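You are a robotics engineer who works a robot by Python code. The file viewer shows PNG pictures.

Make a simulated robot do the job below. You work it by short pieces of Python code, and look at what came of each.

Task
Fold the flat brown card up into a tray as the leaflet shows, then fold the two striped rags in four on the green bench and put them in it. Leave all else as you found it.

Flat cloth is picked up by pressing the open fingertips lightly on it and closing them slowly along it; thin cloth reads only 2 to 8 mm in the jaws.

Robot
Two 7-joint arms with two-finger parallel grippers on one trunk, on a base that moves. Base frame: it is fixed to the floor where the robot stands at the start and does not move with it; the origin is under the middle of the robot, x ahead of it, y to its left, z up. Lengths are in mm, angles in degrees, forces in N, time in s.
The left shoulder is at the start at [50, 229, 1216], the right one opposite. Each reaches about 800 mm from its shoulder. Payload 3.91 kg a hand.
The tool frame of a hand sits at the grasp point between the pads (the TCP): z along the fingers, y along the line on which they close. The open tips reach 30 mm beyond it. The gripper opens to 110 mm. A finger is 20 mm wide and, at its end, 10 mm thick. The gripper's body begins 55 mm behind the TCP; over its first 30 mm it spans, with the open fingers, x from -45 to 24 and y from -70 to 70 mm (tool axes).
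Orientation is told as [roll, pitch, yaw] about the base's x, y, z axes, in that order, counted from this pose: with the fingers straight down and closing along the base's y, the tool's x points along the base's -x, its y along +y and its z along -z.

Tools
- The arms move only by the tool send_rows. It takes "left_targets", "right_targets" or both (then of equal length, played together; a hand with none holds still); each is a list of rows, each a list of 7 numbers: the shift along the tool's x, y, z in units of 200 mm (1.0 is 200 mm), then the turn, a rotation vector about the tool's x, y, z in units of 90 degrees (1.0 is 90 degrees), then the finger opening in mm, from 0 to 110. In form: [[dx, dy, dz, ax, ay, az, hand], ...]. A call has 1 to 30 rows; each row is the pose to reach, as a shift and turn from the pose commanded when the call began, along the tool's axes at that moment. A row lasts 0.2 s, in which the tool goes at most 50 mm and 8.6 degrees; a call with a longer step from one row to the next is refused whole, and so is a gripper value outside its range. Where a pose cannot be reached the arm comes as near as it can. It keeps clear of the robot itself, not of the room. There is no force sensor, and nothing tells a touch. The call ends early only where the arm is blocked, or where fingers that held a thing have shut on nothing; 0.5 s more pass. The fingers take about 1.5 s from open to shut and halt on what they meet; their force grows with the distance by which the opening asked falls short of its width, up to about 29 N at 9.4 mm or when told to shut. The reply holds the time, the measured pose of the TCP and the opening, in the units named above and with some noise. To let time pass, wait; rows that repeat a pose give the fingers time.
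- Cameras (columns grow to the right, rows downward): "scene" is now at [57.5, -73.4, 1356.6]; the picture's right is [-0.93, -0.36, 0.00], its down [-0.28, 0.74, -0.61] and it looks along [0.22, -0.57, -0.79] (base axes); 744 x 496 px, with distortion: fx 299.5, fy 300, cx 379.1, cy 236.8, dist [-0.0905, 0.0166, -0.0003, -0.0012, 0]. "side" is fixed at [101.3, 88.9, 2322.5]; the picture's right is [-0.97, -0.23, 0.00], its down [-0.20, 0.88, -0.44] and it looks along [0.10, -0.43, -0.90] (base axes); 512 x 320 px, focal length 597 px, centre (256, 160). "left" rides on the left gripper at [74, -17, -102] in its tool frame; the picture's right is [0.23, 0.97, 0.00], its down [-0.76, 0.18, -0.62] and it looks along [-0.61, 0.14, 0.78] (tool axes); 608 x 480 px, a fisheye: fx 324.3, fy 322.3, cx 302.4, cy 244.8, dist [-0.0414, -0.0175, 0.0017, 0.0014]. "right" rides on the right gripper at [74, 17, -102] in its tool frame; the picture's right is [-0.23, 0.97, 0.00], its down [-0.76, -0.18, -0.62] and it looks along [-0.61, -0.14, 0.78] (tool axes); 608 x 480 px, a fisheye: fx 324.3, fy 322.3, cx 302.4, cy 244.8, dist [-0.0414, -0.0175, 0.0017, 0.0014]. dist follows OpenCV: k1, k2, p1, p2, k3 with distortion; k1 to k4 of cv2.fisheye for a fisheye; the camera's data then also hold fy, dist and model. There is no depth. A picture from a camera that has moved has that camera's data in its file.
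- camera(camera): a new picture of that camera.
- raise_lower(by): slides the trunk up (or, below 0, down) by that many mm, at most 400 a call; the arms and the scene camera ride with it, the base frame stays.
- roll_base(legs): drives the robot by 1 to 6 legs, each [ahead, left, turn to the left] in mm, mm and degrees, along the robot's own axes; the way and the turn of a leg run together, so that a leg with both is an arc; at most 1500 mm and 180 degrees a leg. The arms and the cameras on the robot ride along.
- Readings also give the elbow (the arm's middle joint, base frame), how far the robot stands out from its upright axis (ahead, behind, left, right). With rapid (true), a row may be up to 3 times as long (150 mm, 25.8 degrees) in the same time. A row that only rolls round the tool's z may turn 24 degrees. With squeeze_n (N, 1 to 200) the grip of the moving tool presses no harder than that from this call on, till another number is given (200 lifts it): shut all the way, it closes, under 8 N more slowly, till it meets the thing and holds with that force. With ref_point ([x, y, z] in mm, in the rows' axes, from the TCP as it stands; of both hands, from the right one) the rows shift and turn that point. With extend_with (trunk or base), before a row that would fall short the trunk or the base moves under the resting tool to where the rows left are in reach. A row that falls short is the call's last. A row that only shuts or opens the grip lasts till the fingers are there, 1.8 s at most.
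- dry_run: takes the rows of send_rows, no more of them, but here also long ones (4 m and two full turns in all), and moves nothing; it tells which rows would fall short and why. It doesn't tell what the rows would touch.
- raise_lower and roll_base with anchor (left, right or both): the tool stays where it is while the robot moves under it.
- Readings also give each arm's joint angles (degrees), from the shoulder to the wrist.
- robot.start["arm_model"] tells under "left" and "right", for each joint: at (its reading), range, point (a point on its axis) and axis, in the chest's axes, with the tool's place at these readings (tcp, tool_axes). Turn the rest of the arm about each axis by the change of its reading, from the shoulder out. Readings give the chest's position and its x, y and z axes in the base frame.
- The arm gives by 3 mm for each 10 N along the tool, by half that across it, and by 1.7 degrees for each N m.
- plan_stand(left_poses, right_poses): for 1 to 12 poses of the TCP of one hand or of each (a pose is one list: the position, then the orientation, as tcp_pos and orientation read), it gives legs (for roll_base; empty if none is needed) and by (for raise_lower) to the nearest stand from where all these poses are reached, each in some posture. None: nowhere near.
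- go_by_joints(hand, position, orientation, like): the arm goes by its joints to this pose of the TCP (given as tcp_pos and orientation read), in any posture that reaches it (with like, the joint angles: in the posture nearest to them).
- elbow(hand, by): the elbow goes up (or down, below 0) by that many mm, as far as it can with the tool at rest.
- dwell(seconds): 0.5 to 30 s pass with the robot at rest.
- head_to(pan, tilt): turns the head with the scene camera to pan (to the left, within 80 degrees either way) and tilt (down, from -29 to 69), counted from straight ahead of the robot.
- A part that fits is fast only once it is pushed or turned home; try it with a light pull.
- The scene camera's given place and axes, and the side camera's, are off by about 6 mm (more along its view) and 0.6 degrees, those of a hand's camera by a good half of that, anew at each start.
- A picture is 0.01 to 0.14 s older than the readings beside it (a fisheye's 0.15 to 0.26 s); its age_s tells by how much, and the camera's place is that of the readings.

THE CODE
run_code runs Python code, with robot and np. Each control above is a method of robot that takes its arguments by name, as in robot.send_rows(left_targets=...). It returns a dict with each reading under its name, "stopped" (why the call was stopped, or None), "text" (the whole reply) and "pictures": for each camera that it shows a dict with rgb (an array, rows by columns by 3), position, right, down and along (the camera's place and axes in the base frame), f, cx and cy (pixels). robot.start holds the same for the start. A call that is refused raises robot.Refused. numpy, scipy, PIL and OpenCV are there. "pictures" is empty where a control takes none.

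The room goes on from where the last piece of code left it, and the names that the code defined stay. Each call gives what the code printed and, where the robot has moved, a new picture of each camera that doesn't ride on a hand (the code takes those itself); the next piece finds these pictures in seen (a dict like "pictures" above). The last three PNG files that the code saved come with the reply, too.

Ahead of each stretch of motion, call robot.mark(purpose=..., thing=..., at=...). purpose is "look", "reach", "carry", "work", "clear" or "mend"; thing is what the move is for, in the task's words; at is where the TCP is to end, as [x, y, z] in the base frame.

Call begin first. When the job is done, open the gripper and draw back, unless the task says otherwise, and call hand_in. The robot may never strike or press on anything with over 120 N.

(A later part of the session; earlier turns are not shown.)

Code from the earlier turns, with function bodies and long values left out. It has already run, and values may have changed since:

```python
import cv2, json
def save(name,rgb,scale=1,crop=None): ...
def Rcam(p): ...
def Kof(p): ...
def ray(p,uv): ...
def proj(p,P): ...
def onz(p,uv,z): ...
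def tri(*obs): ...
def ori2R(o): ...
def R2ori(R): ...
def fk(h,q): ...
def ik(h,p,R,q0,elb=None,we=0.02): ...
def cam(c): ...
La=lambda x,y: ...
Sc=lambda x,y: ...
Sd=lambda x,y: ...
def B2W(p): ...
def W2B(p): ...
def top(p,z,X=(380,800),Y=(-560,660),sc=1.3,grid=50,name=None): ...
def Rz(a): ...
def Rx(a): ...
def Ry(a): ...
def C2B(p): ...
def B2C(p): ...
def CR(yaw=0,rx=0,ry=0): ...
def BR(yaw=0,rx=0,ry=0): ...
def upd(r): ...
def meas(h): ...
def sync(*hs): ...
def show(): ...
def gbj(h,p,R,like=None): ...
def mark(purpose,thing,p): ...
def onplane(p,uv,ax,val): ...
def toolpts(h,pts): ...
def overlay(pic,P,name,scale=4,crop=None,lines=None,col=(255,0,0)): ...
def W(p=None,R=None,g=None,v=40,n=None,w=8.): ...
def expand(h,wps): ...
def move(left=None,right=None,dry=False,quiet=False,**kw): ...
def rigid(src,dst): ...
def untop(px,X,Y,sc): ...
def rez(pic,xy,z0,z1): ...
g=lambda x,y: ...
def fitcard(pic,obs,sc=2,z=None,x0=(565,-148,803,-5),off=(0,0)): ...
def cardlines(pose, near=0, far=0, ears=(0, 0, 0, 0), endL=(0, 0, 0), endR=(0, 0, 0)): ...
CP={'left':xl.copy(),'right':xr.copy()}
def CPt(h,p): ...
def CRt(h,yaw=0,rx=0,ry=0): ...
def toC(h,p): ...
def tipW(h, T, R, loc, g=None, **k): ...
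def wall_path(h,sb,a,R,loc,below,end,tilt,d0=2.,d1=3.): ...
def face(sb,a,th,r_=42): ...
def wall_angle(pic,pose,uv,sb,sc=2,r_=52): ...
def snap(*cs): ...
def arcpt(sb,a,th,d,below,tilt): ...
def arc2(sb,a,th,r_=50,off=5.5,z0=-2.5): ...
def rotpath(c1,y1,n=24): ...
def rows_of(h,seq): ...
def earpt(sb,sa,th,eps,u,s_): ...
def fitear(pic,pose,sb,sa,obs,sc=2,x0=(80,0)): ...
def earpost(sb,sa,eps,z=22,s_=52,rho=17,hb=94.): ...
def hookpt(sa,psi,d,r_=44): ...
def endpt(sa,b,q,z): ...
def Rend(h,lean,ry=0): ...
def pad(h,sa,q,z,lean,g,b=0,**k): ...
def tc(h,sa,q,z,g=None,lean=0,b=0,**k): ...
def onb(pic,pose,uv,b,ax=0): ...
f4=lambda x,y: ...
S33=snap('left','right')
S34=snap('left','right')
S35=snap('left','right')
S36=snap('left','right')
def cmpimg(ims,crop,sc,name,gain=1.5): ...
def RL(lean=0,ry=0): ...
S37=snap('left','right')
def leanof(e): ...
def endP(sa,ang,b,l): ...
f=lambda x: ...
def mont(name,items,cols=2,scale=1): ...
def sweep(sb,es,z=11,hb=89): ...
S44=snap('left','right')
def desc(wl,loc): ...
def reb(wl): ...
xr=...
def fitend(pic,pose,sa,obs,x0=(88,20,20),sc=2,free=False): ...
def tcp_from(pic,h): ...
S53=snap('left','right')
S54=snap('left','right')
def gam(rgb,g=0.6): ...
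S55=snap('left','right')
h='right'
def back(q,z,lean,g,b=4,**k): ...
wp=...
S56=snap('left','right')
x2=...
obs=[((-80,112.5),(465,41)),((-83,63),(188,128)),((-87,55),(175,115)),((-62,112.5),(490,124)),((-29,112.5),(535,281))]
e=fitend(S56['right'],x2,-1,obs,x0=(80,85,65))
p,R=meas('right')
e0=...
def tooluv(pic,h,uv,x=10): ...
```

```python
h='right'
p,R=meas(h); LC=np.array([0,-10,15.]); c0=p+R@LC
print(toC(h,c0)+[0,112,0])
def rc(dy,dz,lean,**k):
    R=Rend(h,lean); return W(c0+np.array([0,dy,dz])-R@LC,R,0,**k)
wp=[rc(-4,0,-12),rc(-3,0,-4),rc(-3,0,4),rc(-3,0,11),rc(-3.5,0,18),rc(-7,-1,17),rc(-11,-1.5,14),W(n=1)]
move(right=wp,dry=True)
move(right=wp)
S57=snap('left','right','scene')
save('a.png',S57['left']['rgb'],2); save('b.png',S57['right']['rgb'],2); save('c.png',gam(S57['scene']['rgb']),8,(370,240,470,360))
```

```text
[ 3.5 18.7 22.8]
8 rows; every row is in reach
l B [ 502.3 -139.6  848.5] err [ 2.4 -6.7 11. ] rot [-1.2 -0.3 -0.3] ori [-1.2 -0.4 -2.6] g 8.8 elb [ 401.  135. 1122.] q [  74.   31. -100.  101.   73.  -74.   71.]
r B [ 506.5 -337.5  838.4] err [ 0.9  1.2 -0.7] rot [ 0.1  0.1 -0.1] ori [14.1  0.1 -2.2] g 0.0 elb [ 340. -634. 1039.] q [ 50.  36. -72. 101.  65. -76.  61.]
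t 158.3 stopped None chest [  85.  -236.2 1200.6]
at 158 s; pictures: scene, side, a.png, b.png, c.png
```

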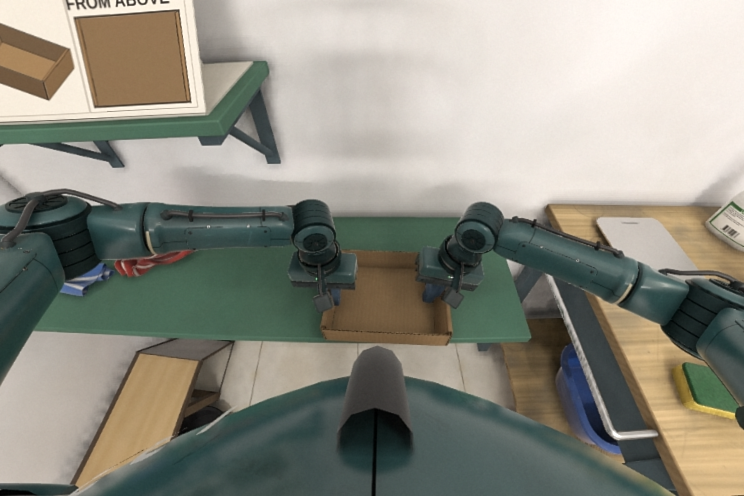

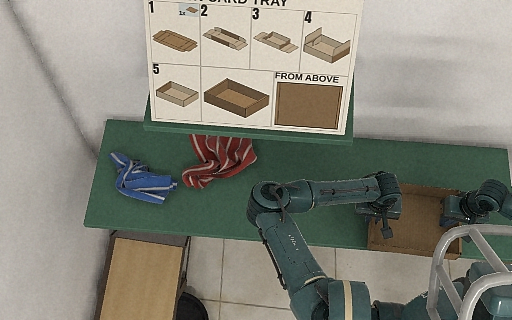

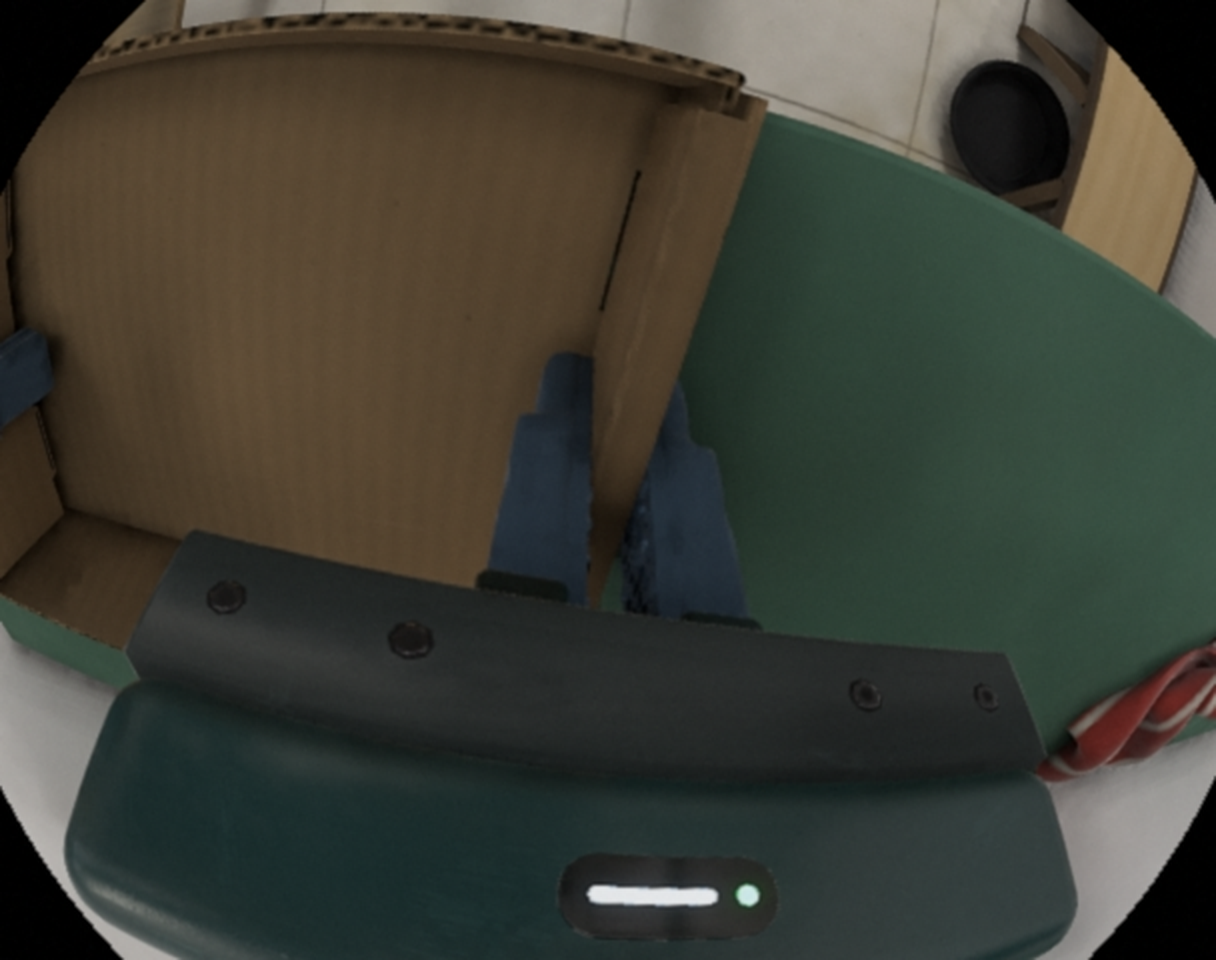

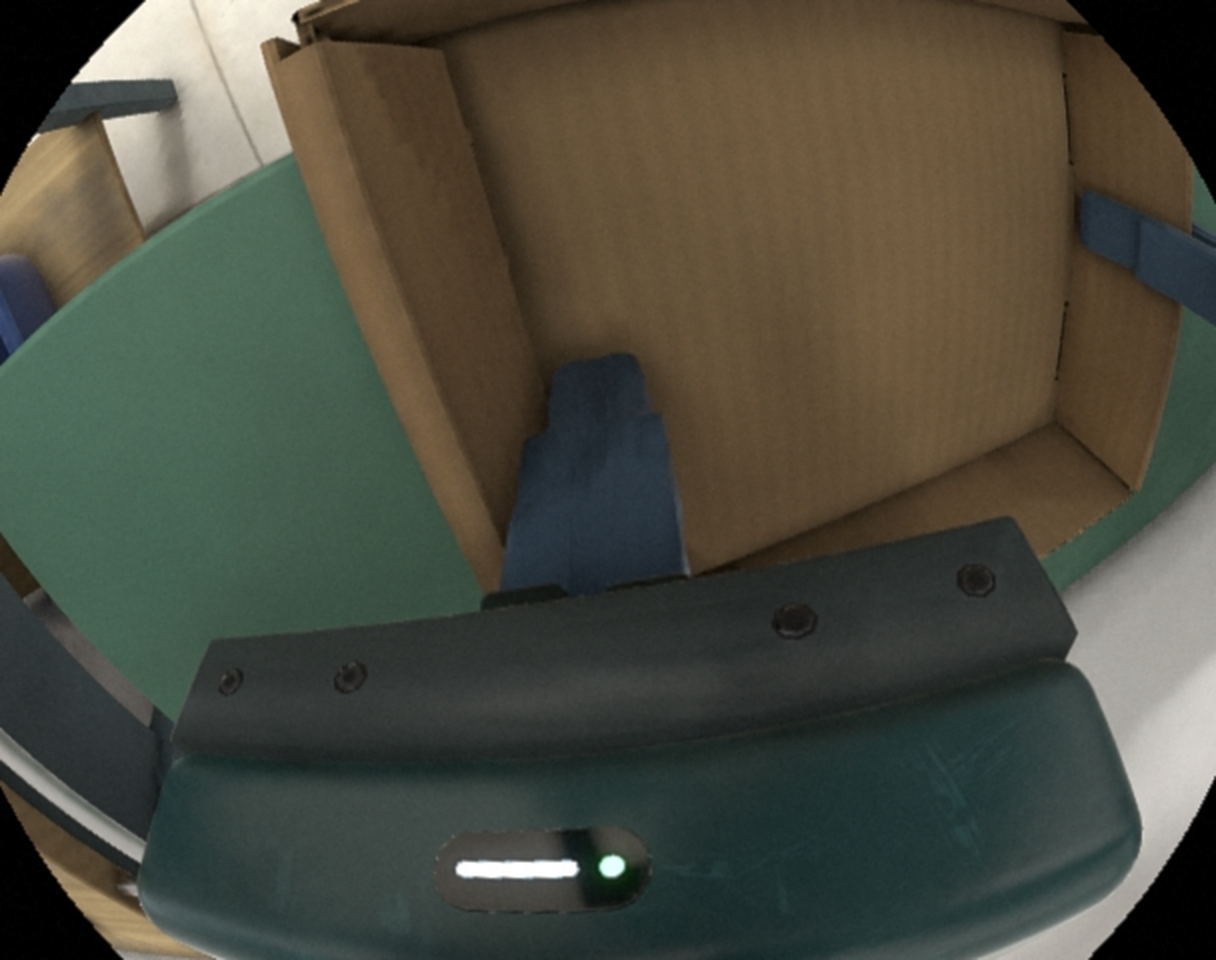

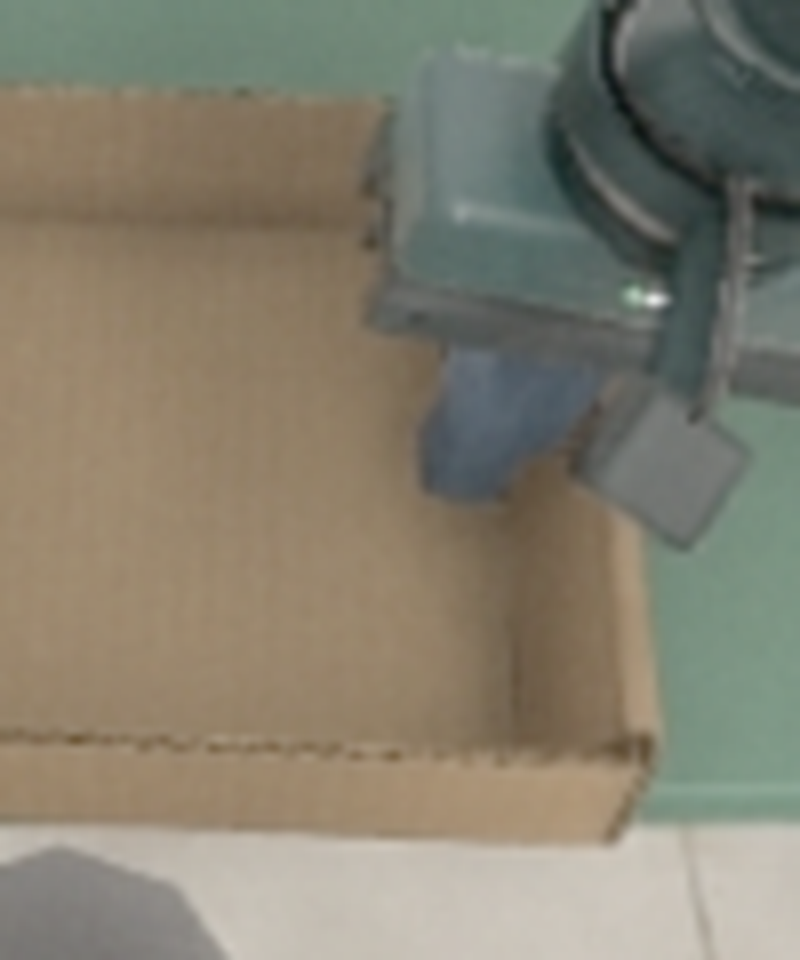

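```python
h='right'
CP['right']=np.array([506.2,-246.4,800.8,-2.4]); CP['left']=np.array([510.5,-248.8,807.5,-2.6])
p,R=meas(h); print(toC(h,p+R@np.array([0,-10,30]))+[0,112,0])
wp=[back(15.5,8,-8,0),back(12.5,9,-1,0),back(9,9.5,5,0),back(5,9.5,9,0),W(n=1)]
move(right=wp)
S58=snap('left','right','scene')
save('a.png',gam(S58['left']['rgb'])[60:340,0:100],4.5); save('b.png',S58['right']['rgb'],2); save('c.png',gam(S58['scene']['rgb']),8,(370,240,470,360))
```

```text
[ 4.1 18.6  6.1]
l B [ 502.3 -139.1  848.5] err [ 2.4 -6.2 11. ] rot [-1.3 -0.3 -0.3] ori [-1.3 -0.4 -2.6] g 8.8 elb [ 401.  136. 1122.] q [  74.   31. -100.  101.   73.  -74.   71.]
r B [ 507.2 -336.8  838.3] err [ 0.9  2.1 -0.1] rot [ 0.4 -0.3  0.1] ori [-8.6 -0.3 -2.3] g 0.0 elb [ 380. -579. 1048.] q [ 57.  25. -80.  95.  57. -96.  70.]
t 159.3 stopped None chest [  85.1 -235.9 1200.6]
at 159 s; pictures: scene, side, a.png, b.png, c.png
```

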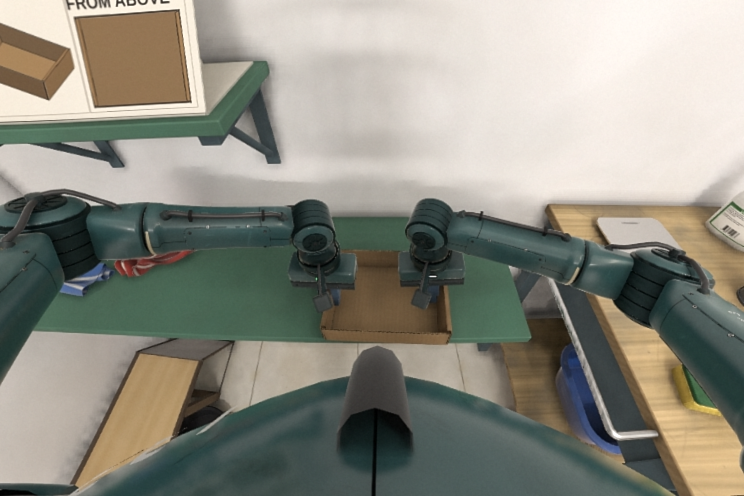

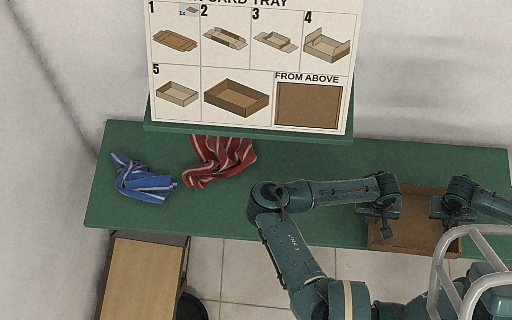

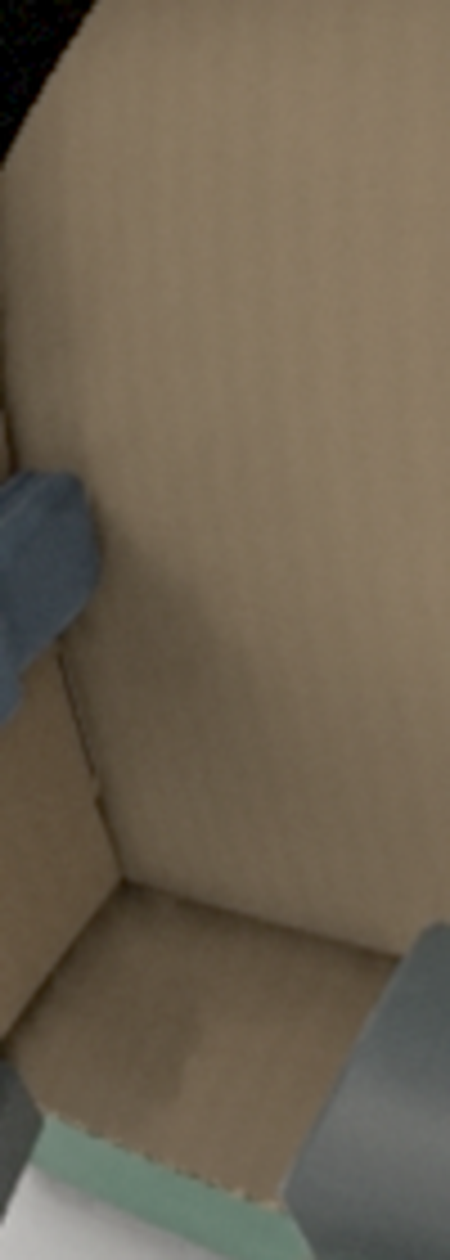

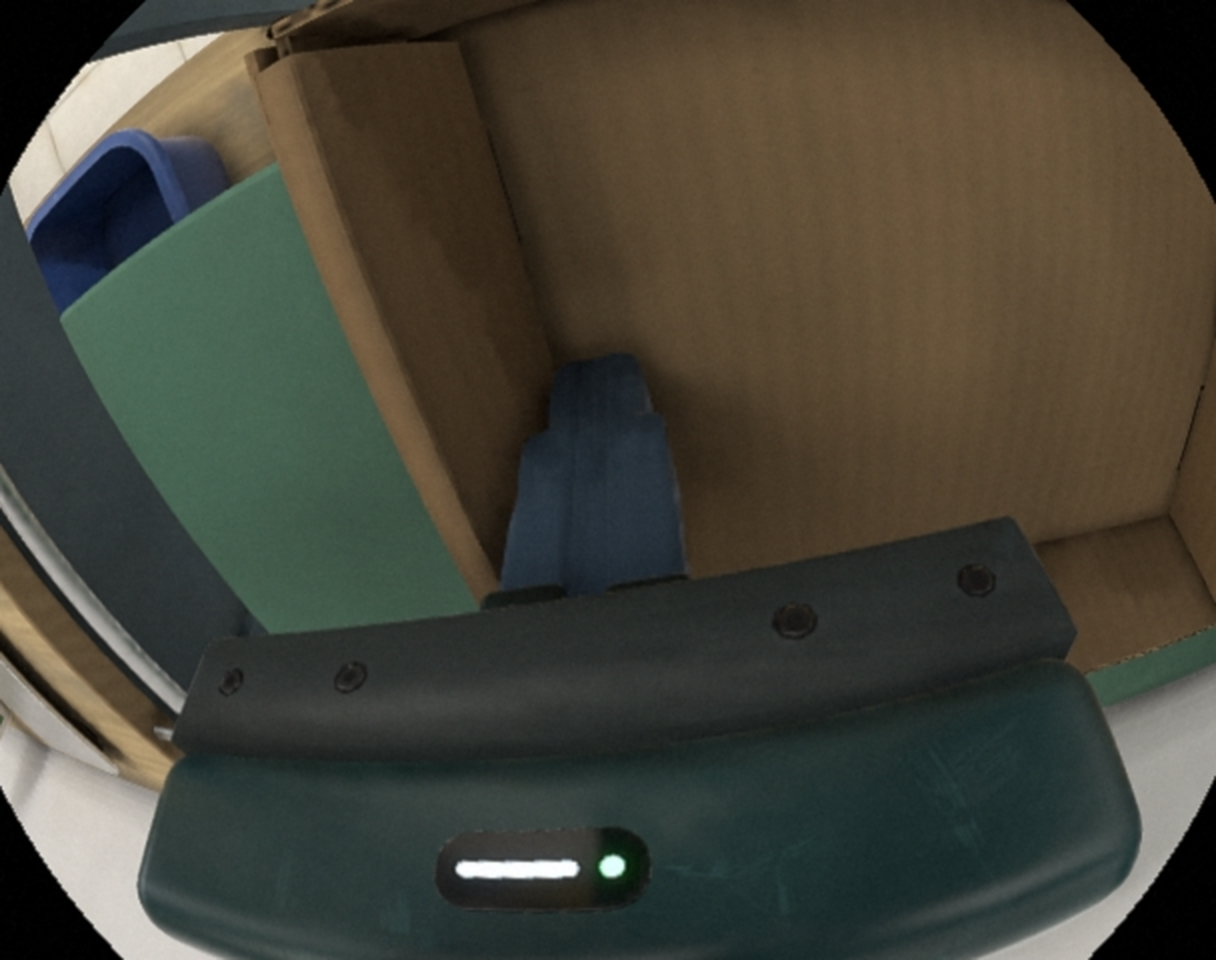

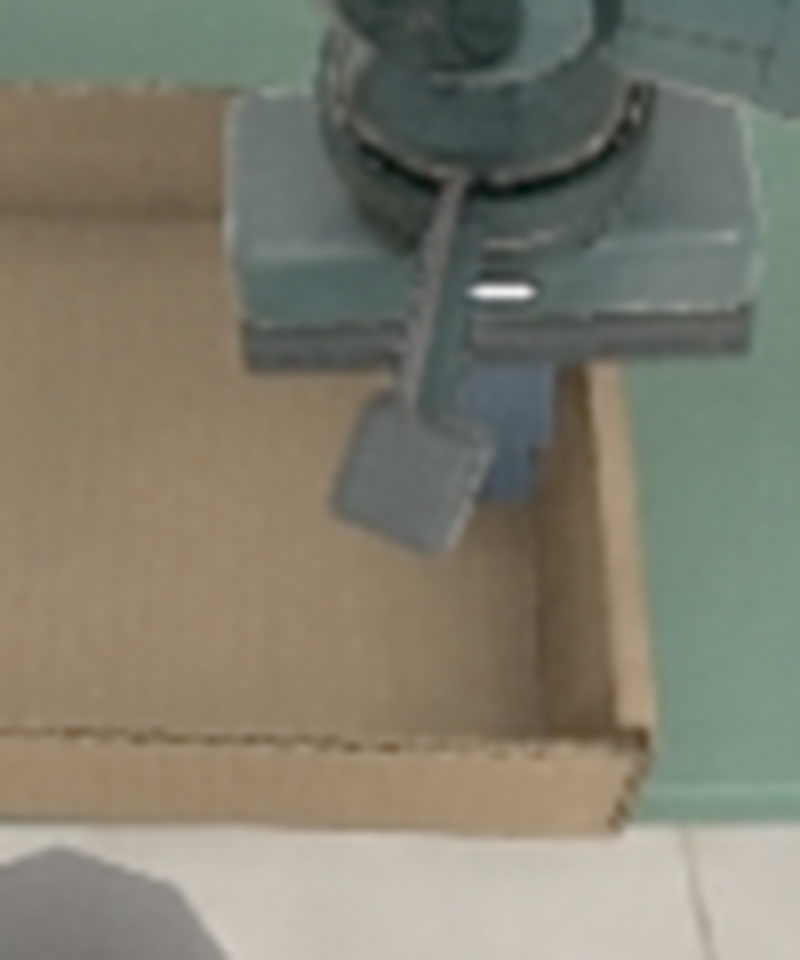

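```python
h='right'
wp=[back(2,9,9,0),back(-1,6.5,9,0),W(n=1)]
move(right=wp)
S59=snap('left','right','scene')
save('a.png',np.hstack([gam(S['left']['rgb'])[130:340,0:70] for S in (S58,S59)]),6); save('b.png',np.hstack([gam(S['right']['rgb'])[0:220,110:330] for S in (S58,S59)]),4); save('c.png',gam(S59['scene']['rgb']),8,(370,240,470,360))
```

```text
l B [ 502.3 -139.4  848.5] err [ 2.4 -6.5 11. ] rot [-1.1 -0.4 -0.3] ori [-1.1 -0.4 -2.6] g 8.8 elb [ 401.  135. 1122.] q [  74.   31. -100.  101.   73.  -74.   71.]
r B [ 506.8 -341.3  835.2] err [ 0.7  3.6 -0.2] rot [ 0.6 -0.2  0.2] ori [-8.4 -0.2 -2.2] g 0.0 elb [ 379. -583. 1047.] q [ 57.  26. -80.  96.  57. -95.  70.]
t 160.3 stopped None chest [  84.9 -235.9 1200.6]
at 160 s; pictures: scene, side, a.png, b.png, c.png
```

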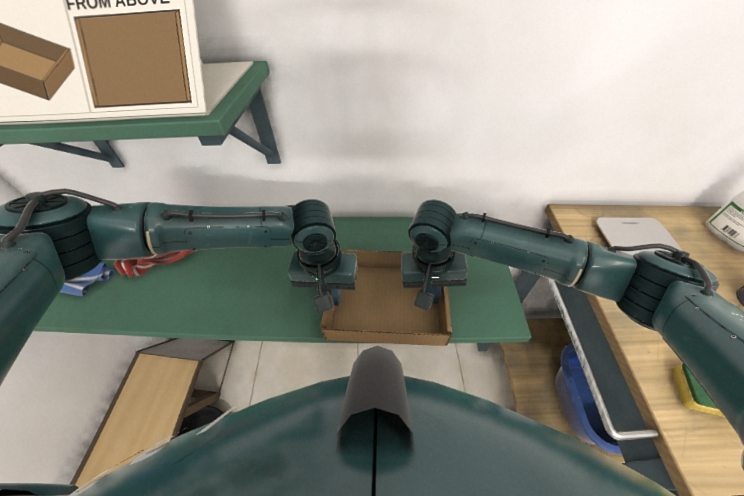

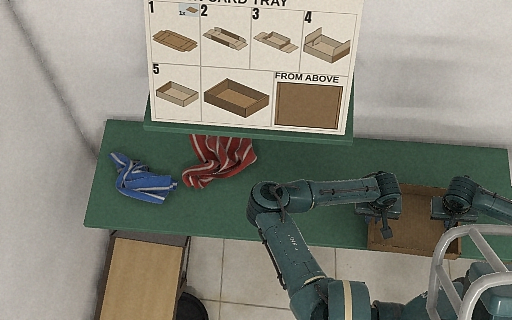

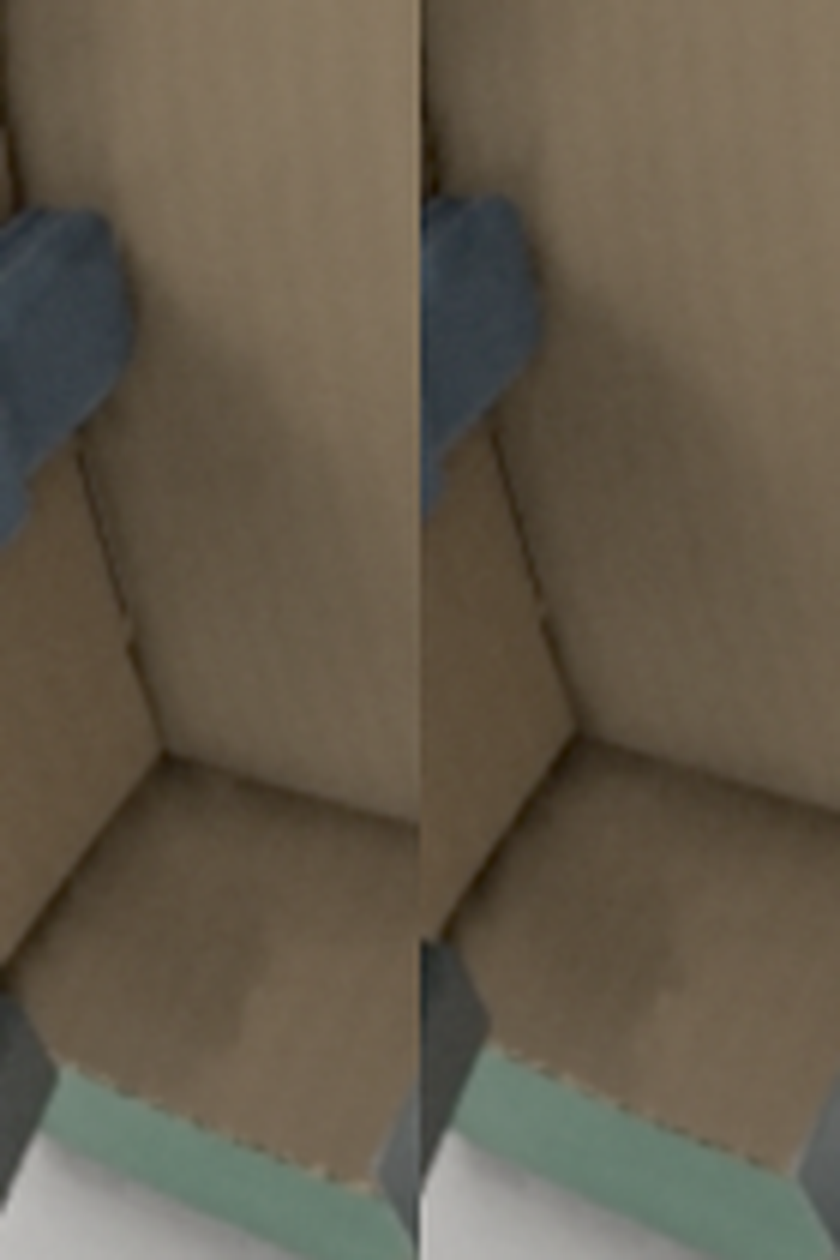

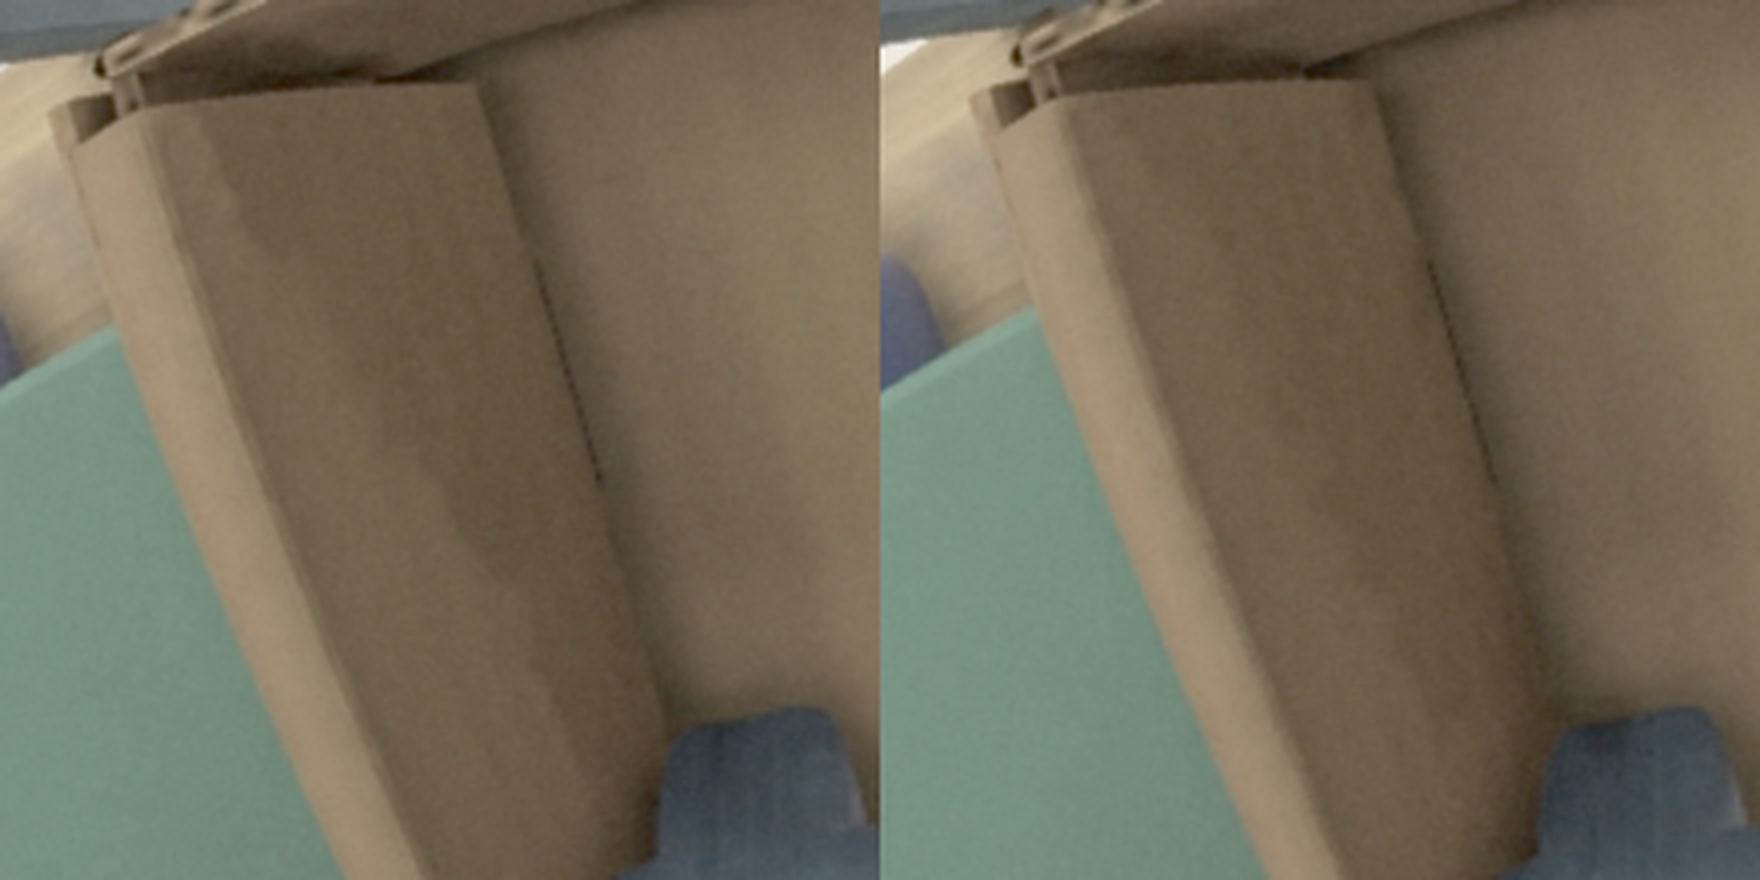

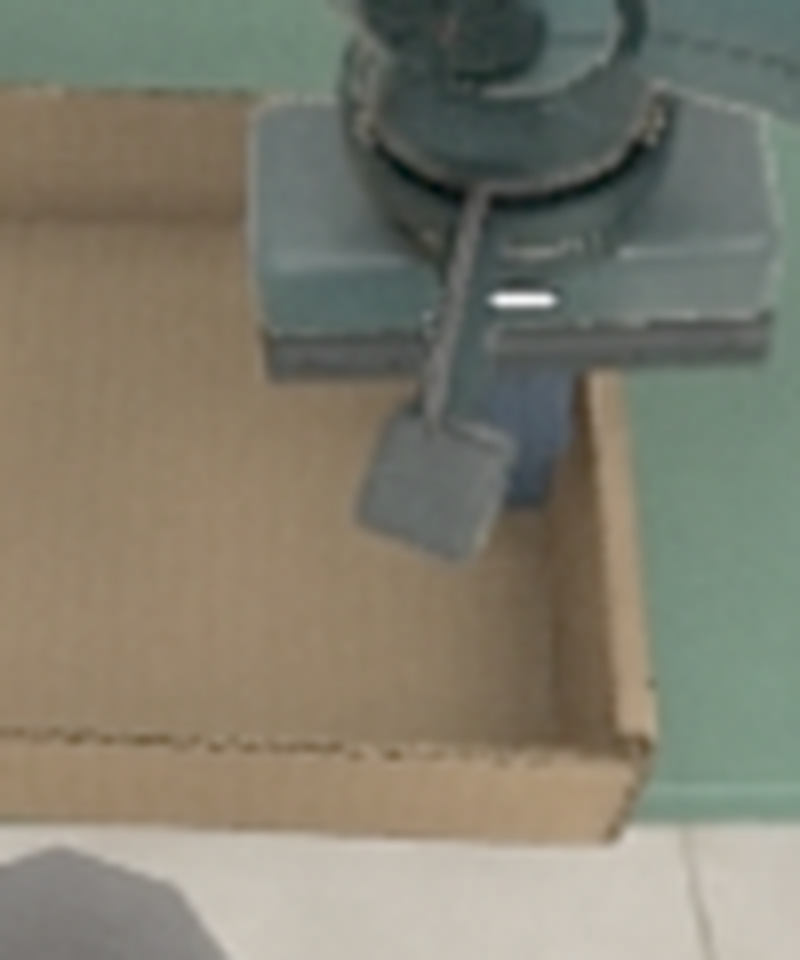

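```python
cp=np.array([506.2,-246.4,795.4,-2.4])
for S,pts in((S59,[(216.3,17.5),(233,20.5),(247.5,65),(264,120)]),(S58,[(203.7,20),(229,21),(244,65),(260,120)])):
    print([((W2B(onz(S['right'],uv,795.4+z))-cp[:3])@Rz(cp[3])+[0,112,0]).round(1).tolist() for uv,z in zip(pts,(0,2,0,0))])
p,R=meas('right'); print((p+R@np.array([0,-10,30])-cp[:3])@Rz(cp[3])+[0,112,0])
xs=fitcard(S59['right'],[((86.5,104),(1168,517))],x0=(506,-249,795,-2.6),z=795.4) if 0 else None
save('b.png',gam(S59['right']['rgb']),2)
cl=np.array(CP['left'])
for S in (S59,S58,S57): pass
print([((W2B(onz(S59['left'],uv,807.5+z))-cl[:3])@Rz(cl[3])).round(1).tolist() for uv,z in (((26.3,252.5),2),((20,232),0),((319,86),0),((301,155),0))])
```

```text
[[-87.0, -4.2, 0.0], [-82.6, 3.2, 2.0], [-60.2, 3.1, 0.0], [-32.9, 3.2, 0.0]]
[[-88.3, -6.9, 0.0], [-83.1, 5.1, 2.0], [-60.2, 5.1, 0.0], [-32.2, 4.9, 0.0]]
[ 4.7  3.  11.6]
[[88.5, -111.9, 2.0], [67.8, -113.5, 0.0], [-64.2, 102.9, 0.0], [-29.0, 103.0, 0.0]]
at 160 s; pictures: b.png
```

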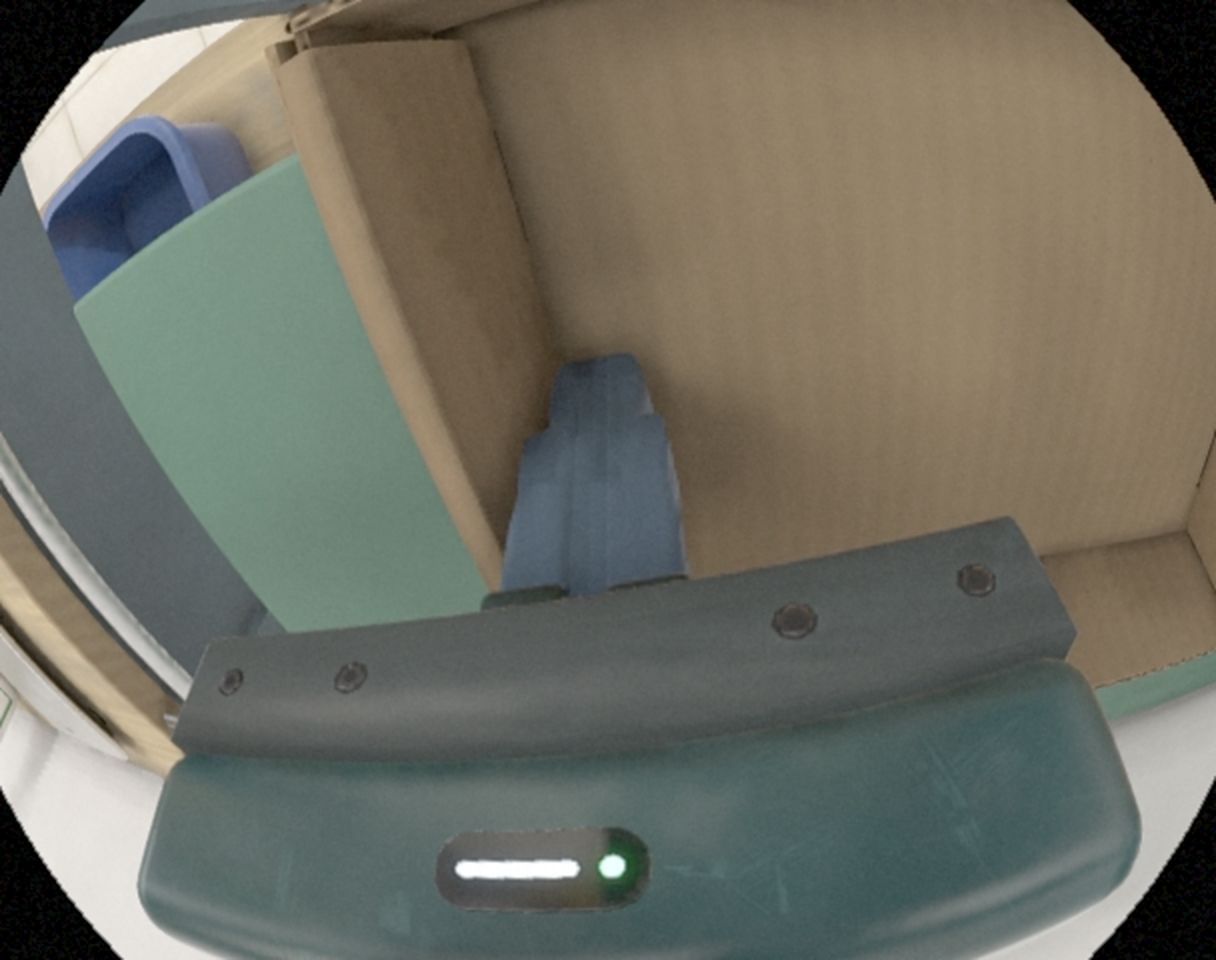

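```python
h='right'
wp=[back(-4,7.5,9,0),back(-7.5,7,9,0),W(n=1)]
move(right=wp)
S60=snap('left','right','scene')
save('a.png',np.hstack([gam(S['left']['rgb'])[130:340,0:70] for S in (S59,S60)]),6); save('b.png',np.hstack([gam(S['right']['rgb'])[0:220,110:330] for S in (S59,S60)]),4); save('c.png',gam(S60['scene']['rgb']),8,(370,240,470,360))
```

```text
l B [ 502.3 -139.8  848.5] err [ 2.4 -6.9 11. ] rot [-1.2 -0.4 -0.5] ori [-1.2 -0.5 -2.8] g 8.8 elb [ 401.  135. 1122.] q [  74.   31. -100.  101.   73.  -74.   71.]
r B [ 505.7 -343.9  835.8] err [-0.1  7.5 -0.1] rot [ 0.8 -0.2  0.4] ori [-8.2 -0.2 -2. ] g 0.0 elb [ 377. -587. 1047.] q [ 57.  27. -80.  96.  57. -95.  70.]
t 161.0 stopped None chest [  85.  -235.4 1200.5]
at 161 s; pictures: scene, side, a.png, b.png, c.png
```

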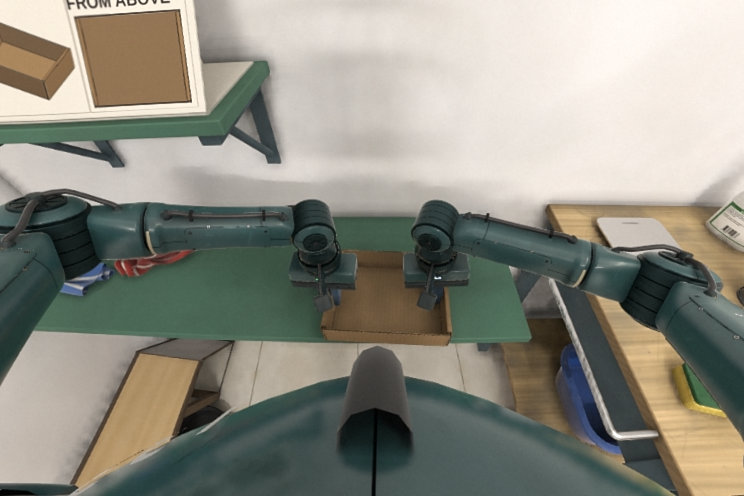

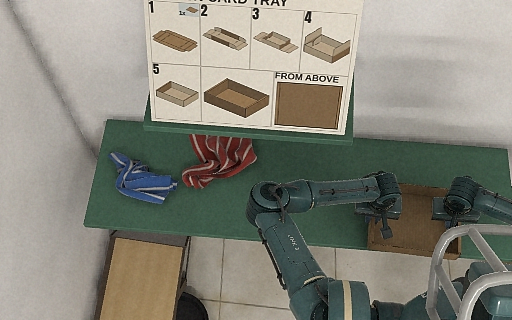

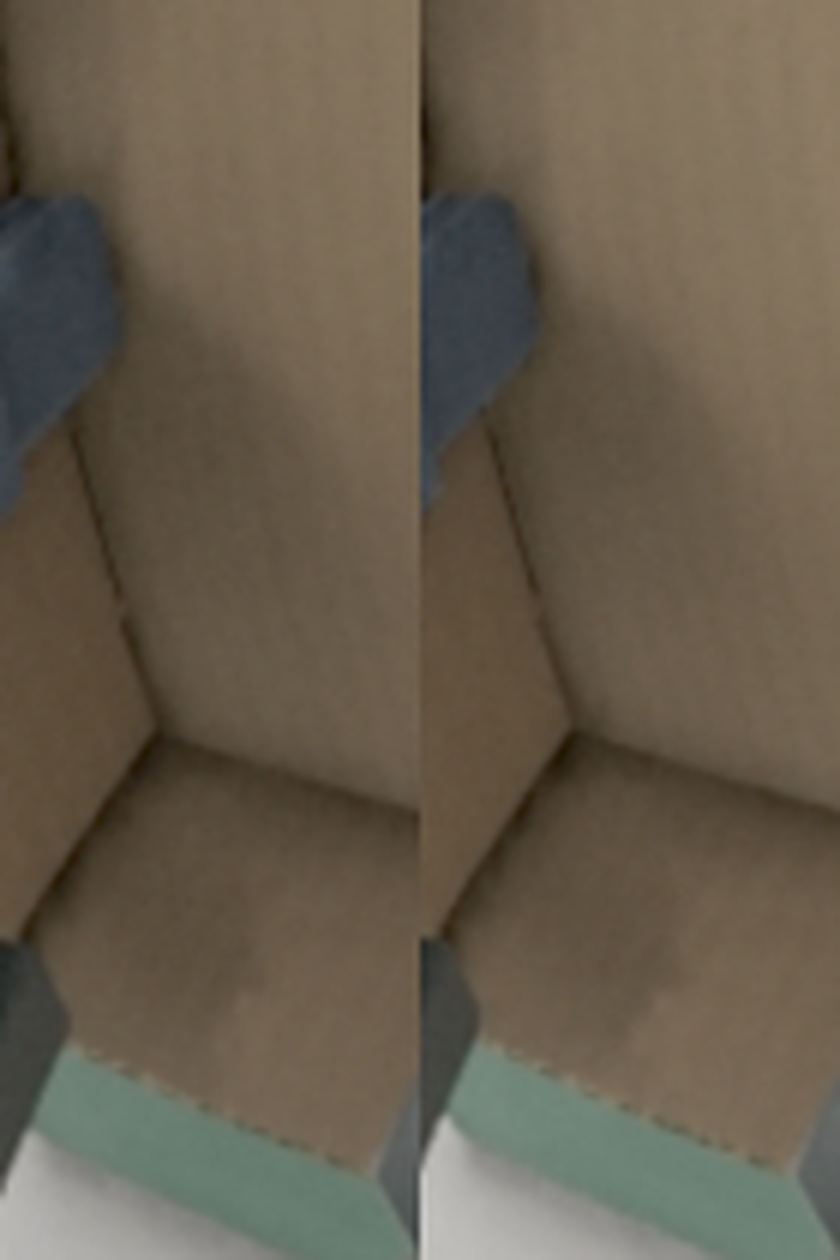

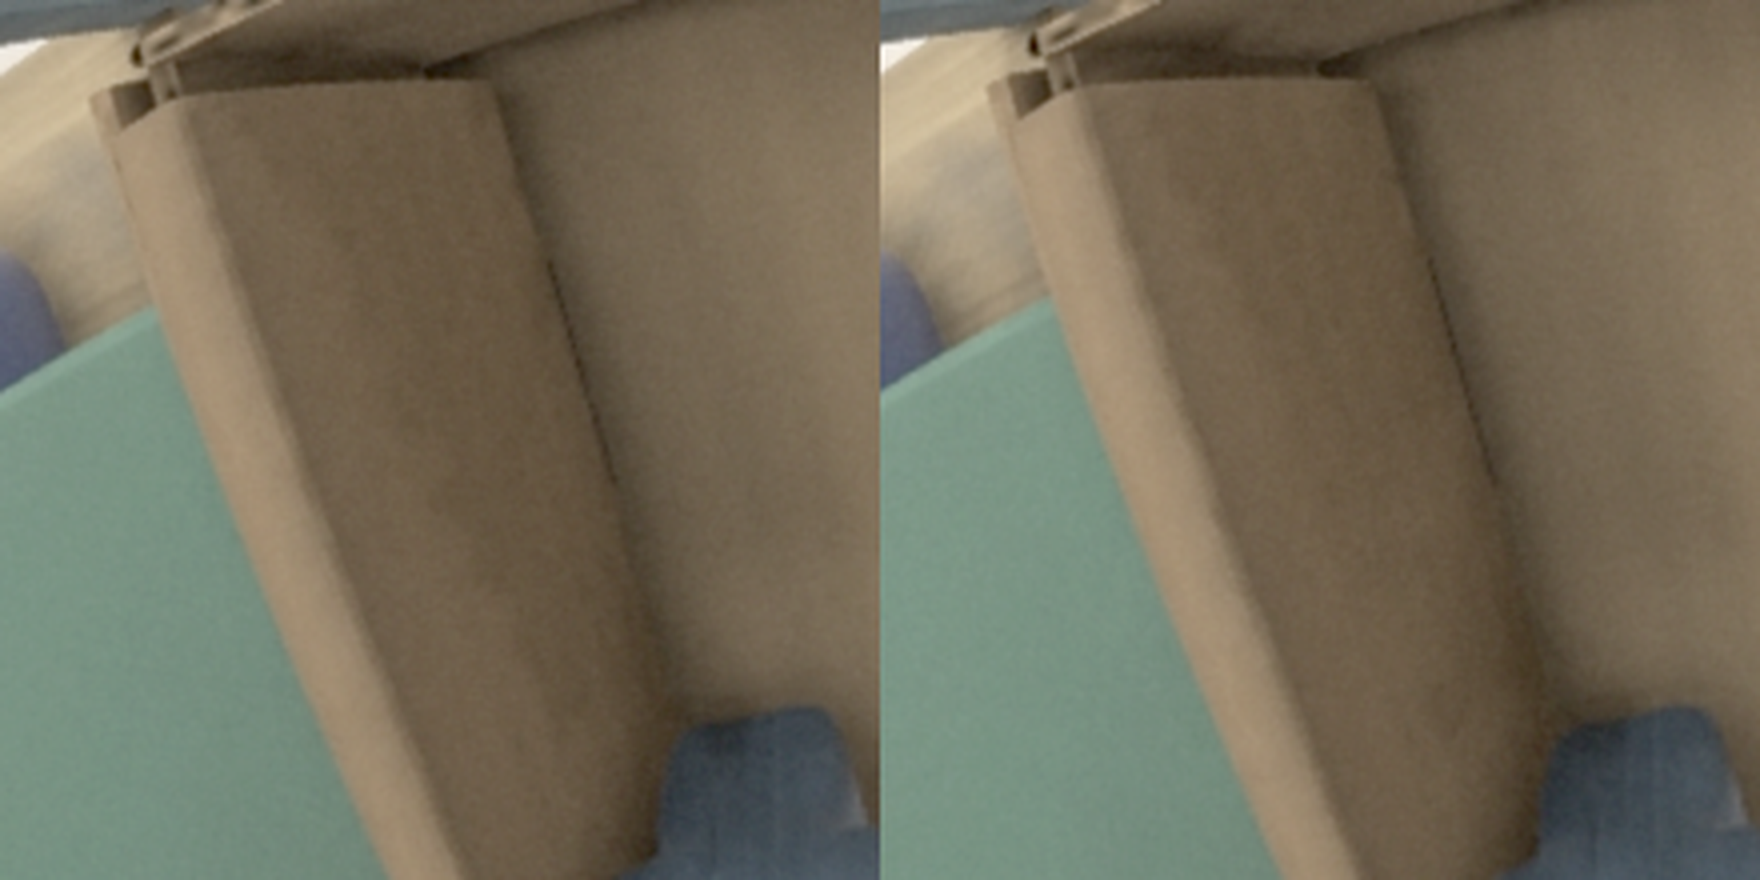

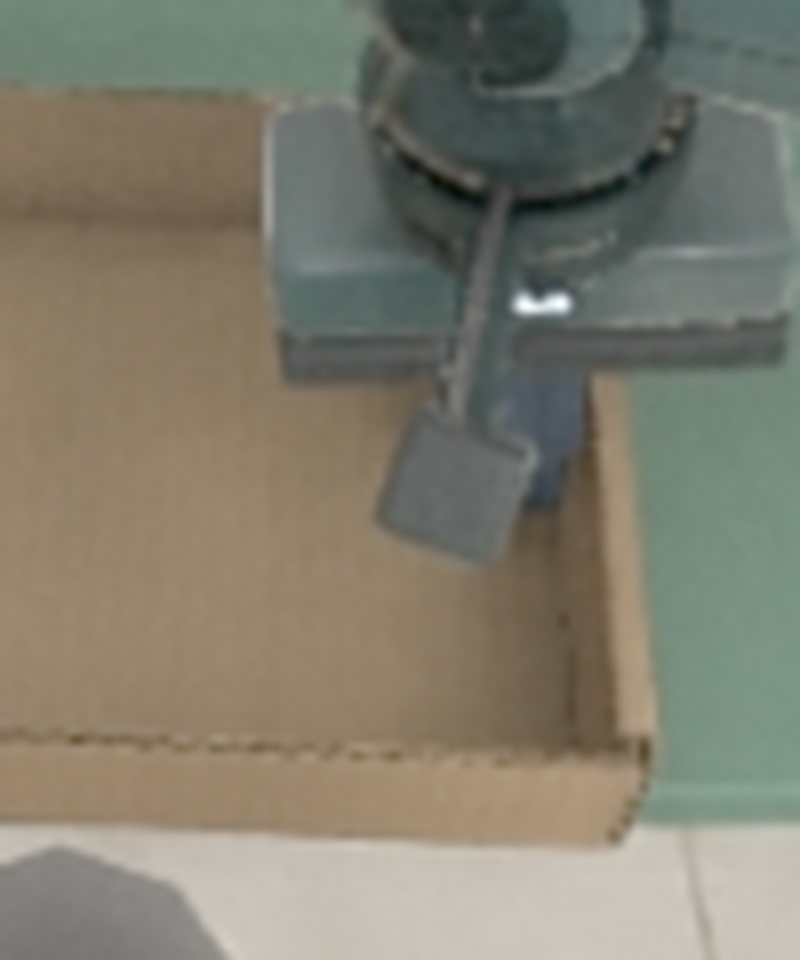

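```python
def rect(pic,cp,sa,z,name=None,B=(-95,10),Q=(-15,35),sc=9):
    bs=np.arange(B[1],B[0],-1/sc); qs=np.arange(Q[0],Q[1],1/sc); QQ,BB=np.meshgrid(qs,bs)
    P=np.c_[BB.ravel(),sa*(112-QQ.ravel()),np.full(BB.size,z)]@Rz(cp[3]).T+cp[:3]
    uv=proj(pic,B2W(P)).astype(np.float32).reshape(*BB.shape,2)
    im=cv2.remap(gam(pic['rgb'],0.55),uv[...,0],uv[...,1],cv2.INTER_CUBIC)
    for q in range(int(Q[0]),int(Q[1]),5):
        c=int((q-Q[0])*sc); cv2.line(im,(c,0),(c,14),(255,255,0),1); cv2.line(im,(c,im.shape[0]-14),(c,im.shape[0]),(255,255,0),1); cv2.putText(im,str(q),(c,28),0,.4,(255,255,0))
    return im
save('a.png',np.hstack([rect(S37['right'],np.array([496.6,-239.2,795.4,1.2]),-1,0),rect(S35['right'],np.array([496.6,-239.2,795.4,1.2]),-1,0),rect(S60['right'],np.array([506.2,-252,795.4,-2.4]),-1,0),rect(S60['left'],np.array([510.5,-250,807.5,-2.6]),1,0)]))
```

```text
at 161 s; pictures: a.png
```

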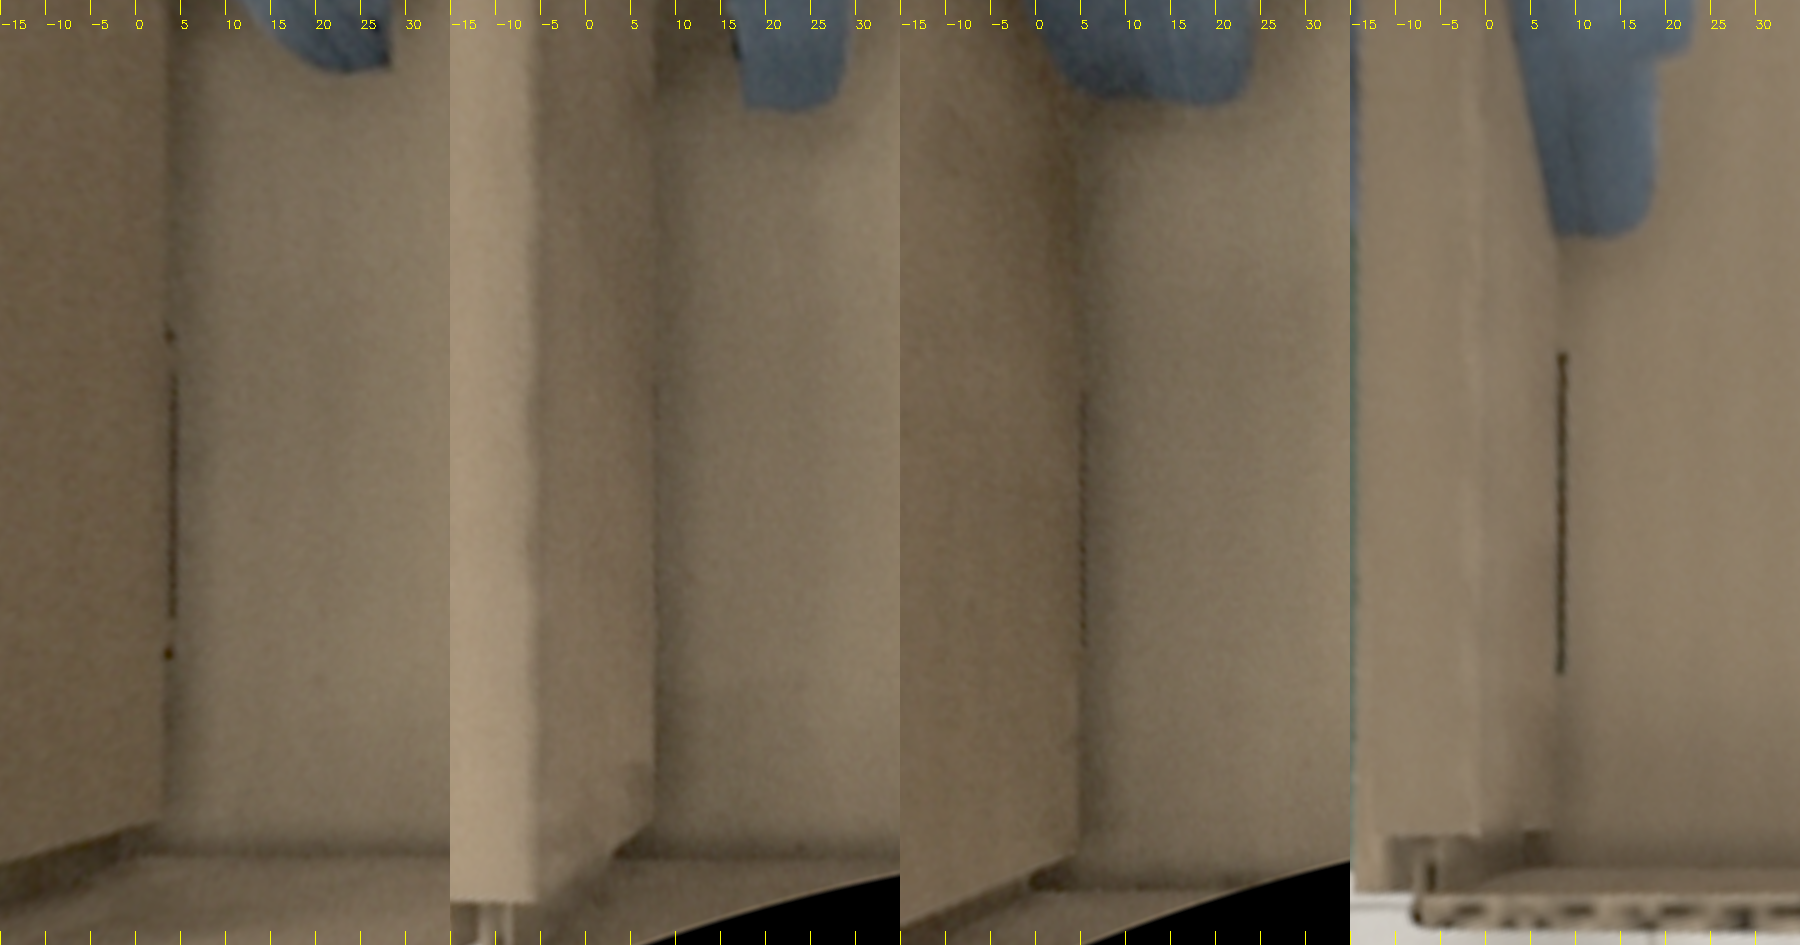

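```python
o1=np.array([499.8,-238.8,807.5,0.8]); c1=np.array([510.5,-250,807.5,-2.6])
save('a.png',np.hstack([rect(S['left'],c,-1,0,B=(-10,100),Q=(-20,20),sc=8) for S,c in((S33,o1),(S34,o1),(S36,o1),(S58,c1),(S59,c1),(S60,c1))]))
c2=np.array([505.3,-242.7,795.4,-2.2]); c3=np.array([506.2,-249,795.4,-2.4])
save('b.png',np.hstack([rect(S['right'],c,1,0,B=(-10,100),Q=(-15,25),sc=8) for S,c in((S53,c2),(S54,c2),(S55,c2),(S57,c3),(S58,c3))]))
```

```text
at 161 s; pictures: a.png, b.png
```

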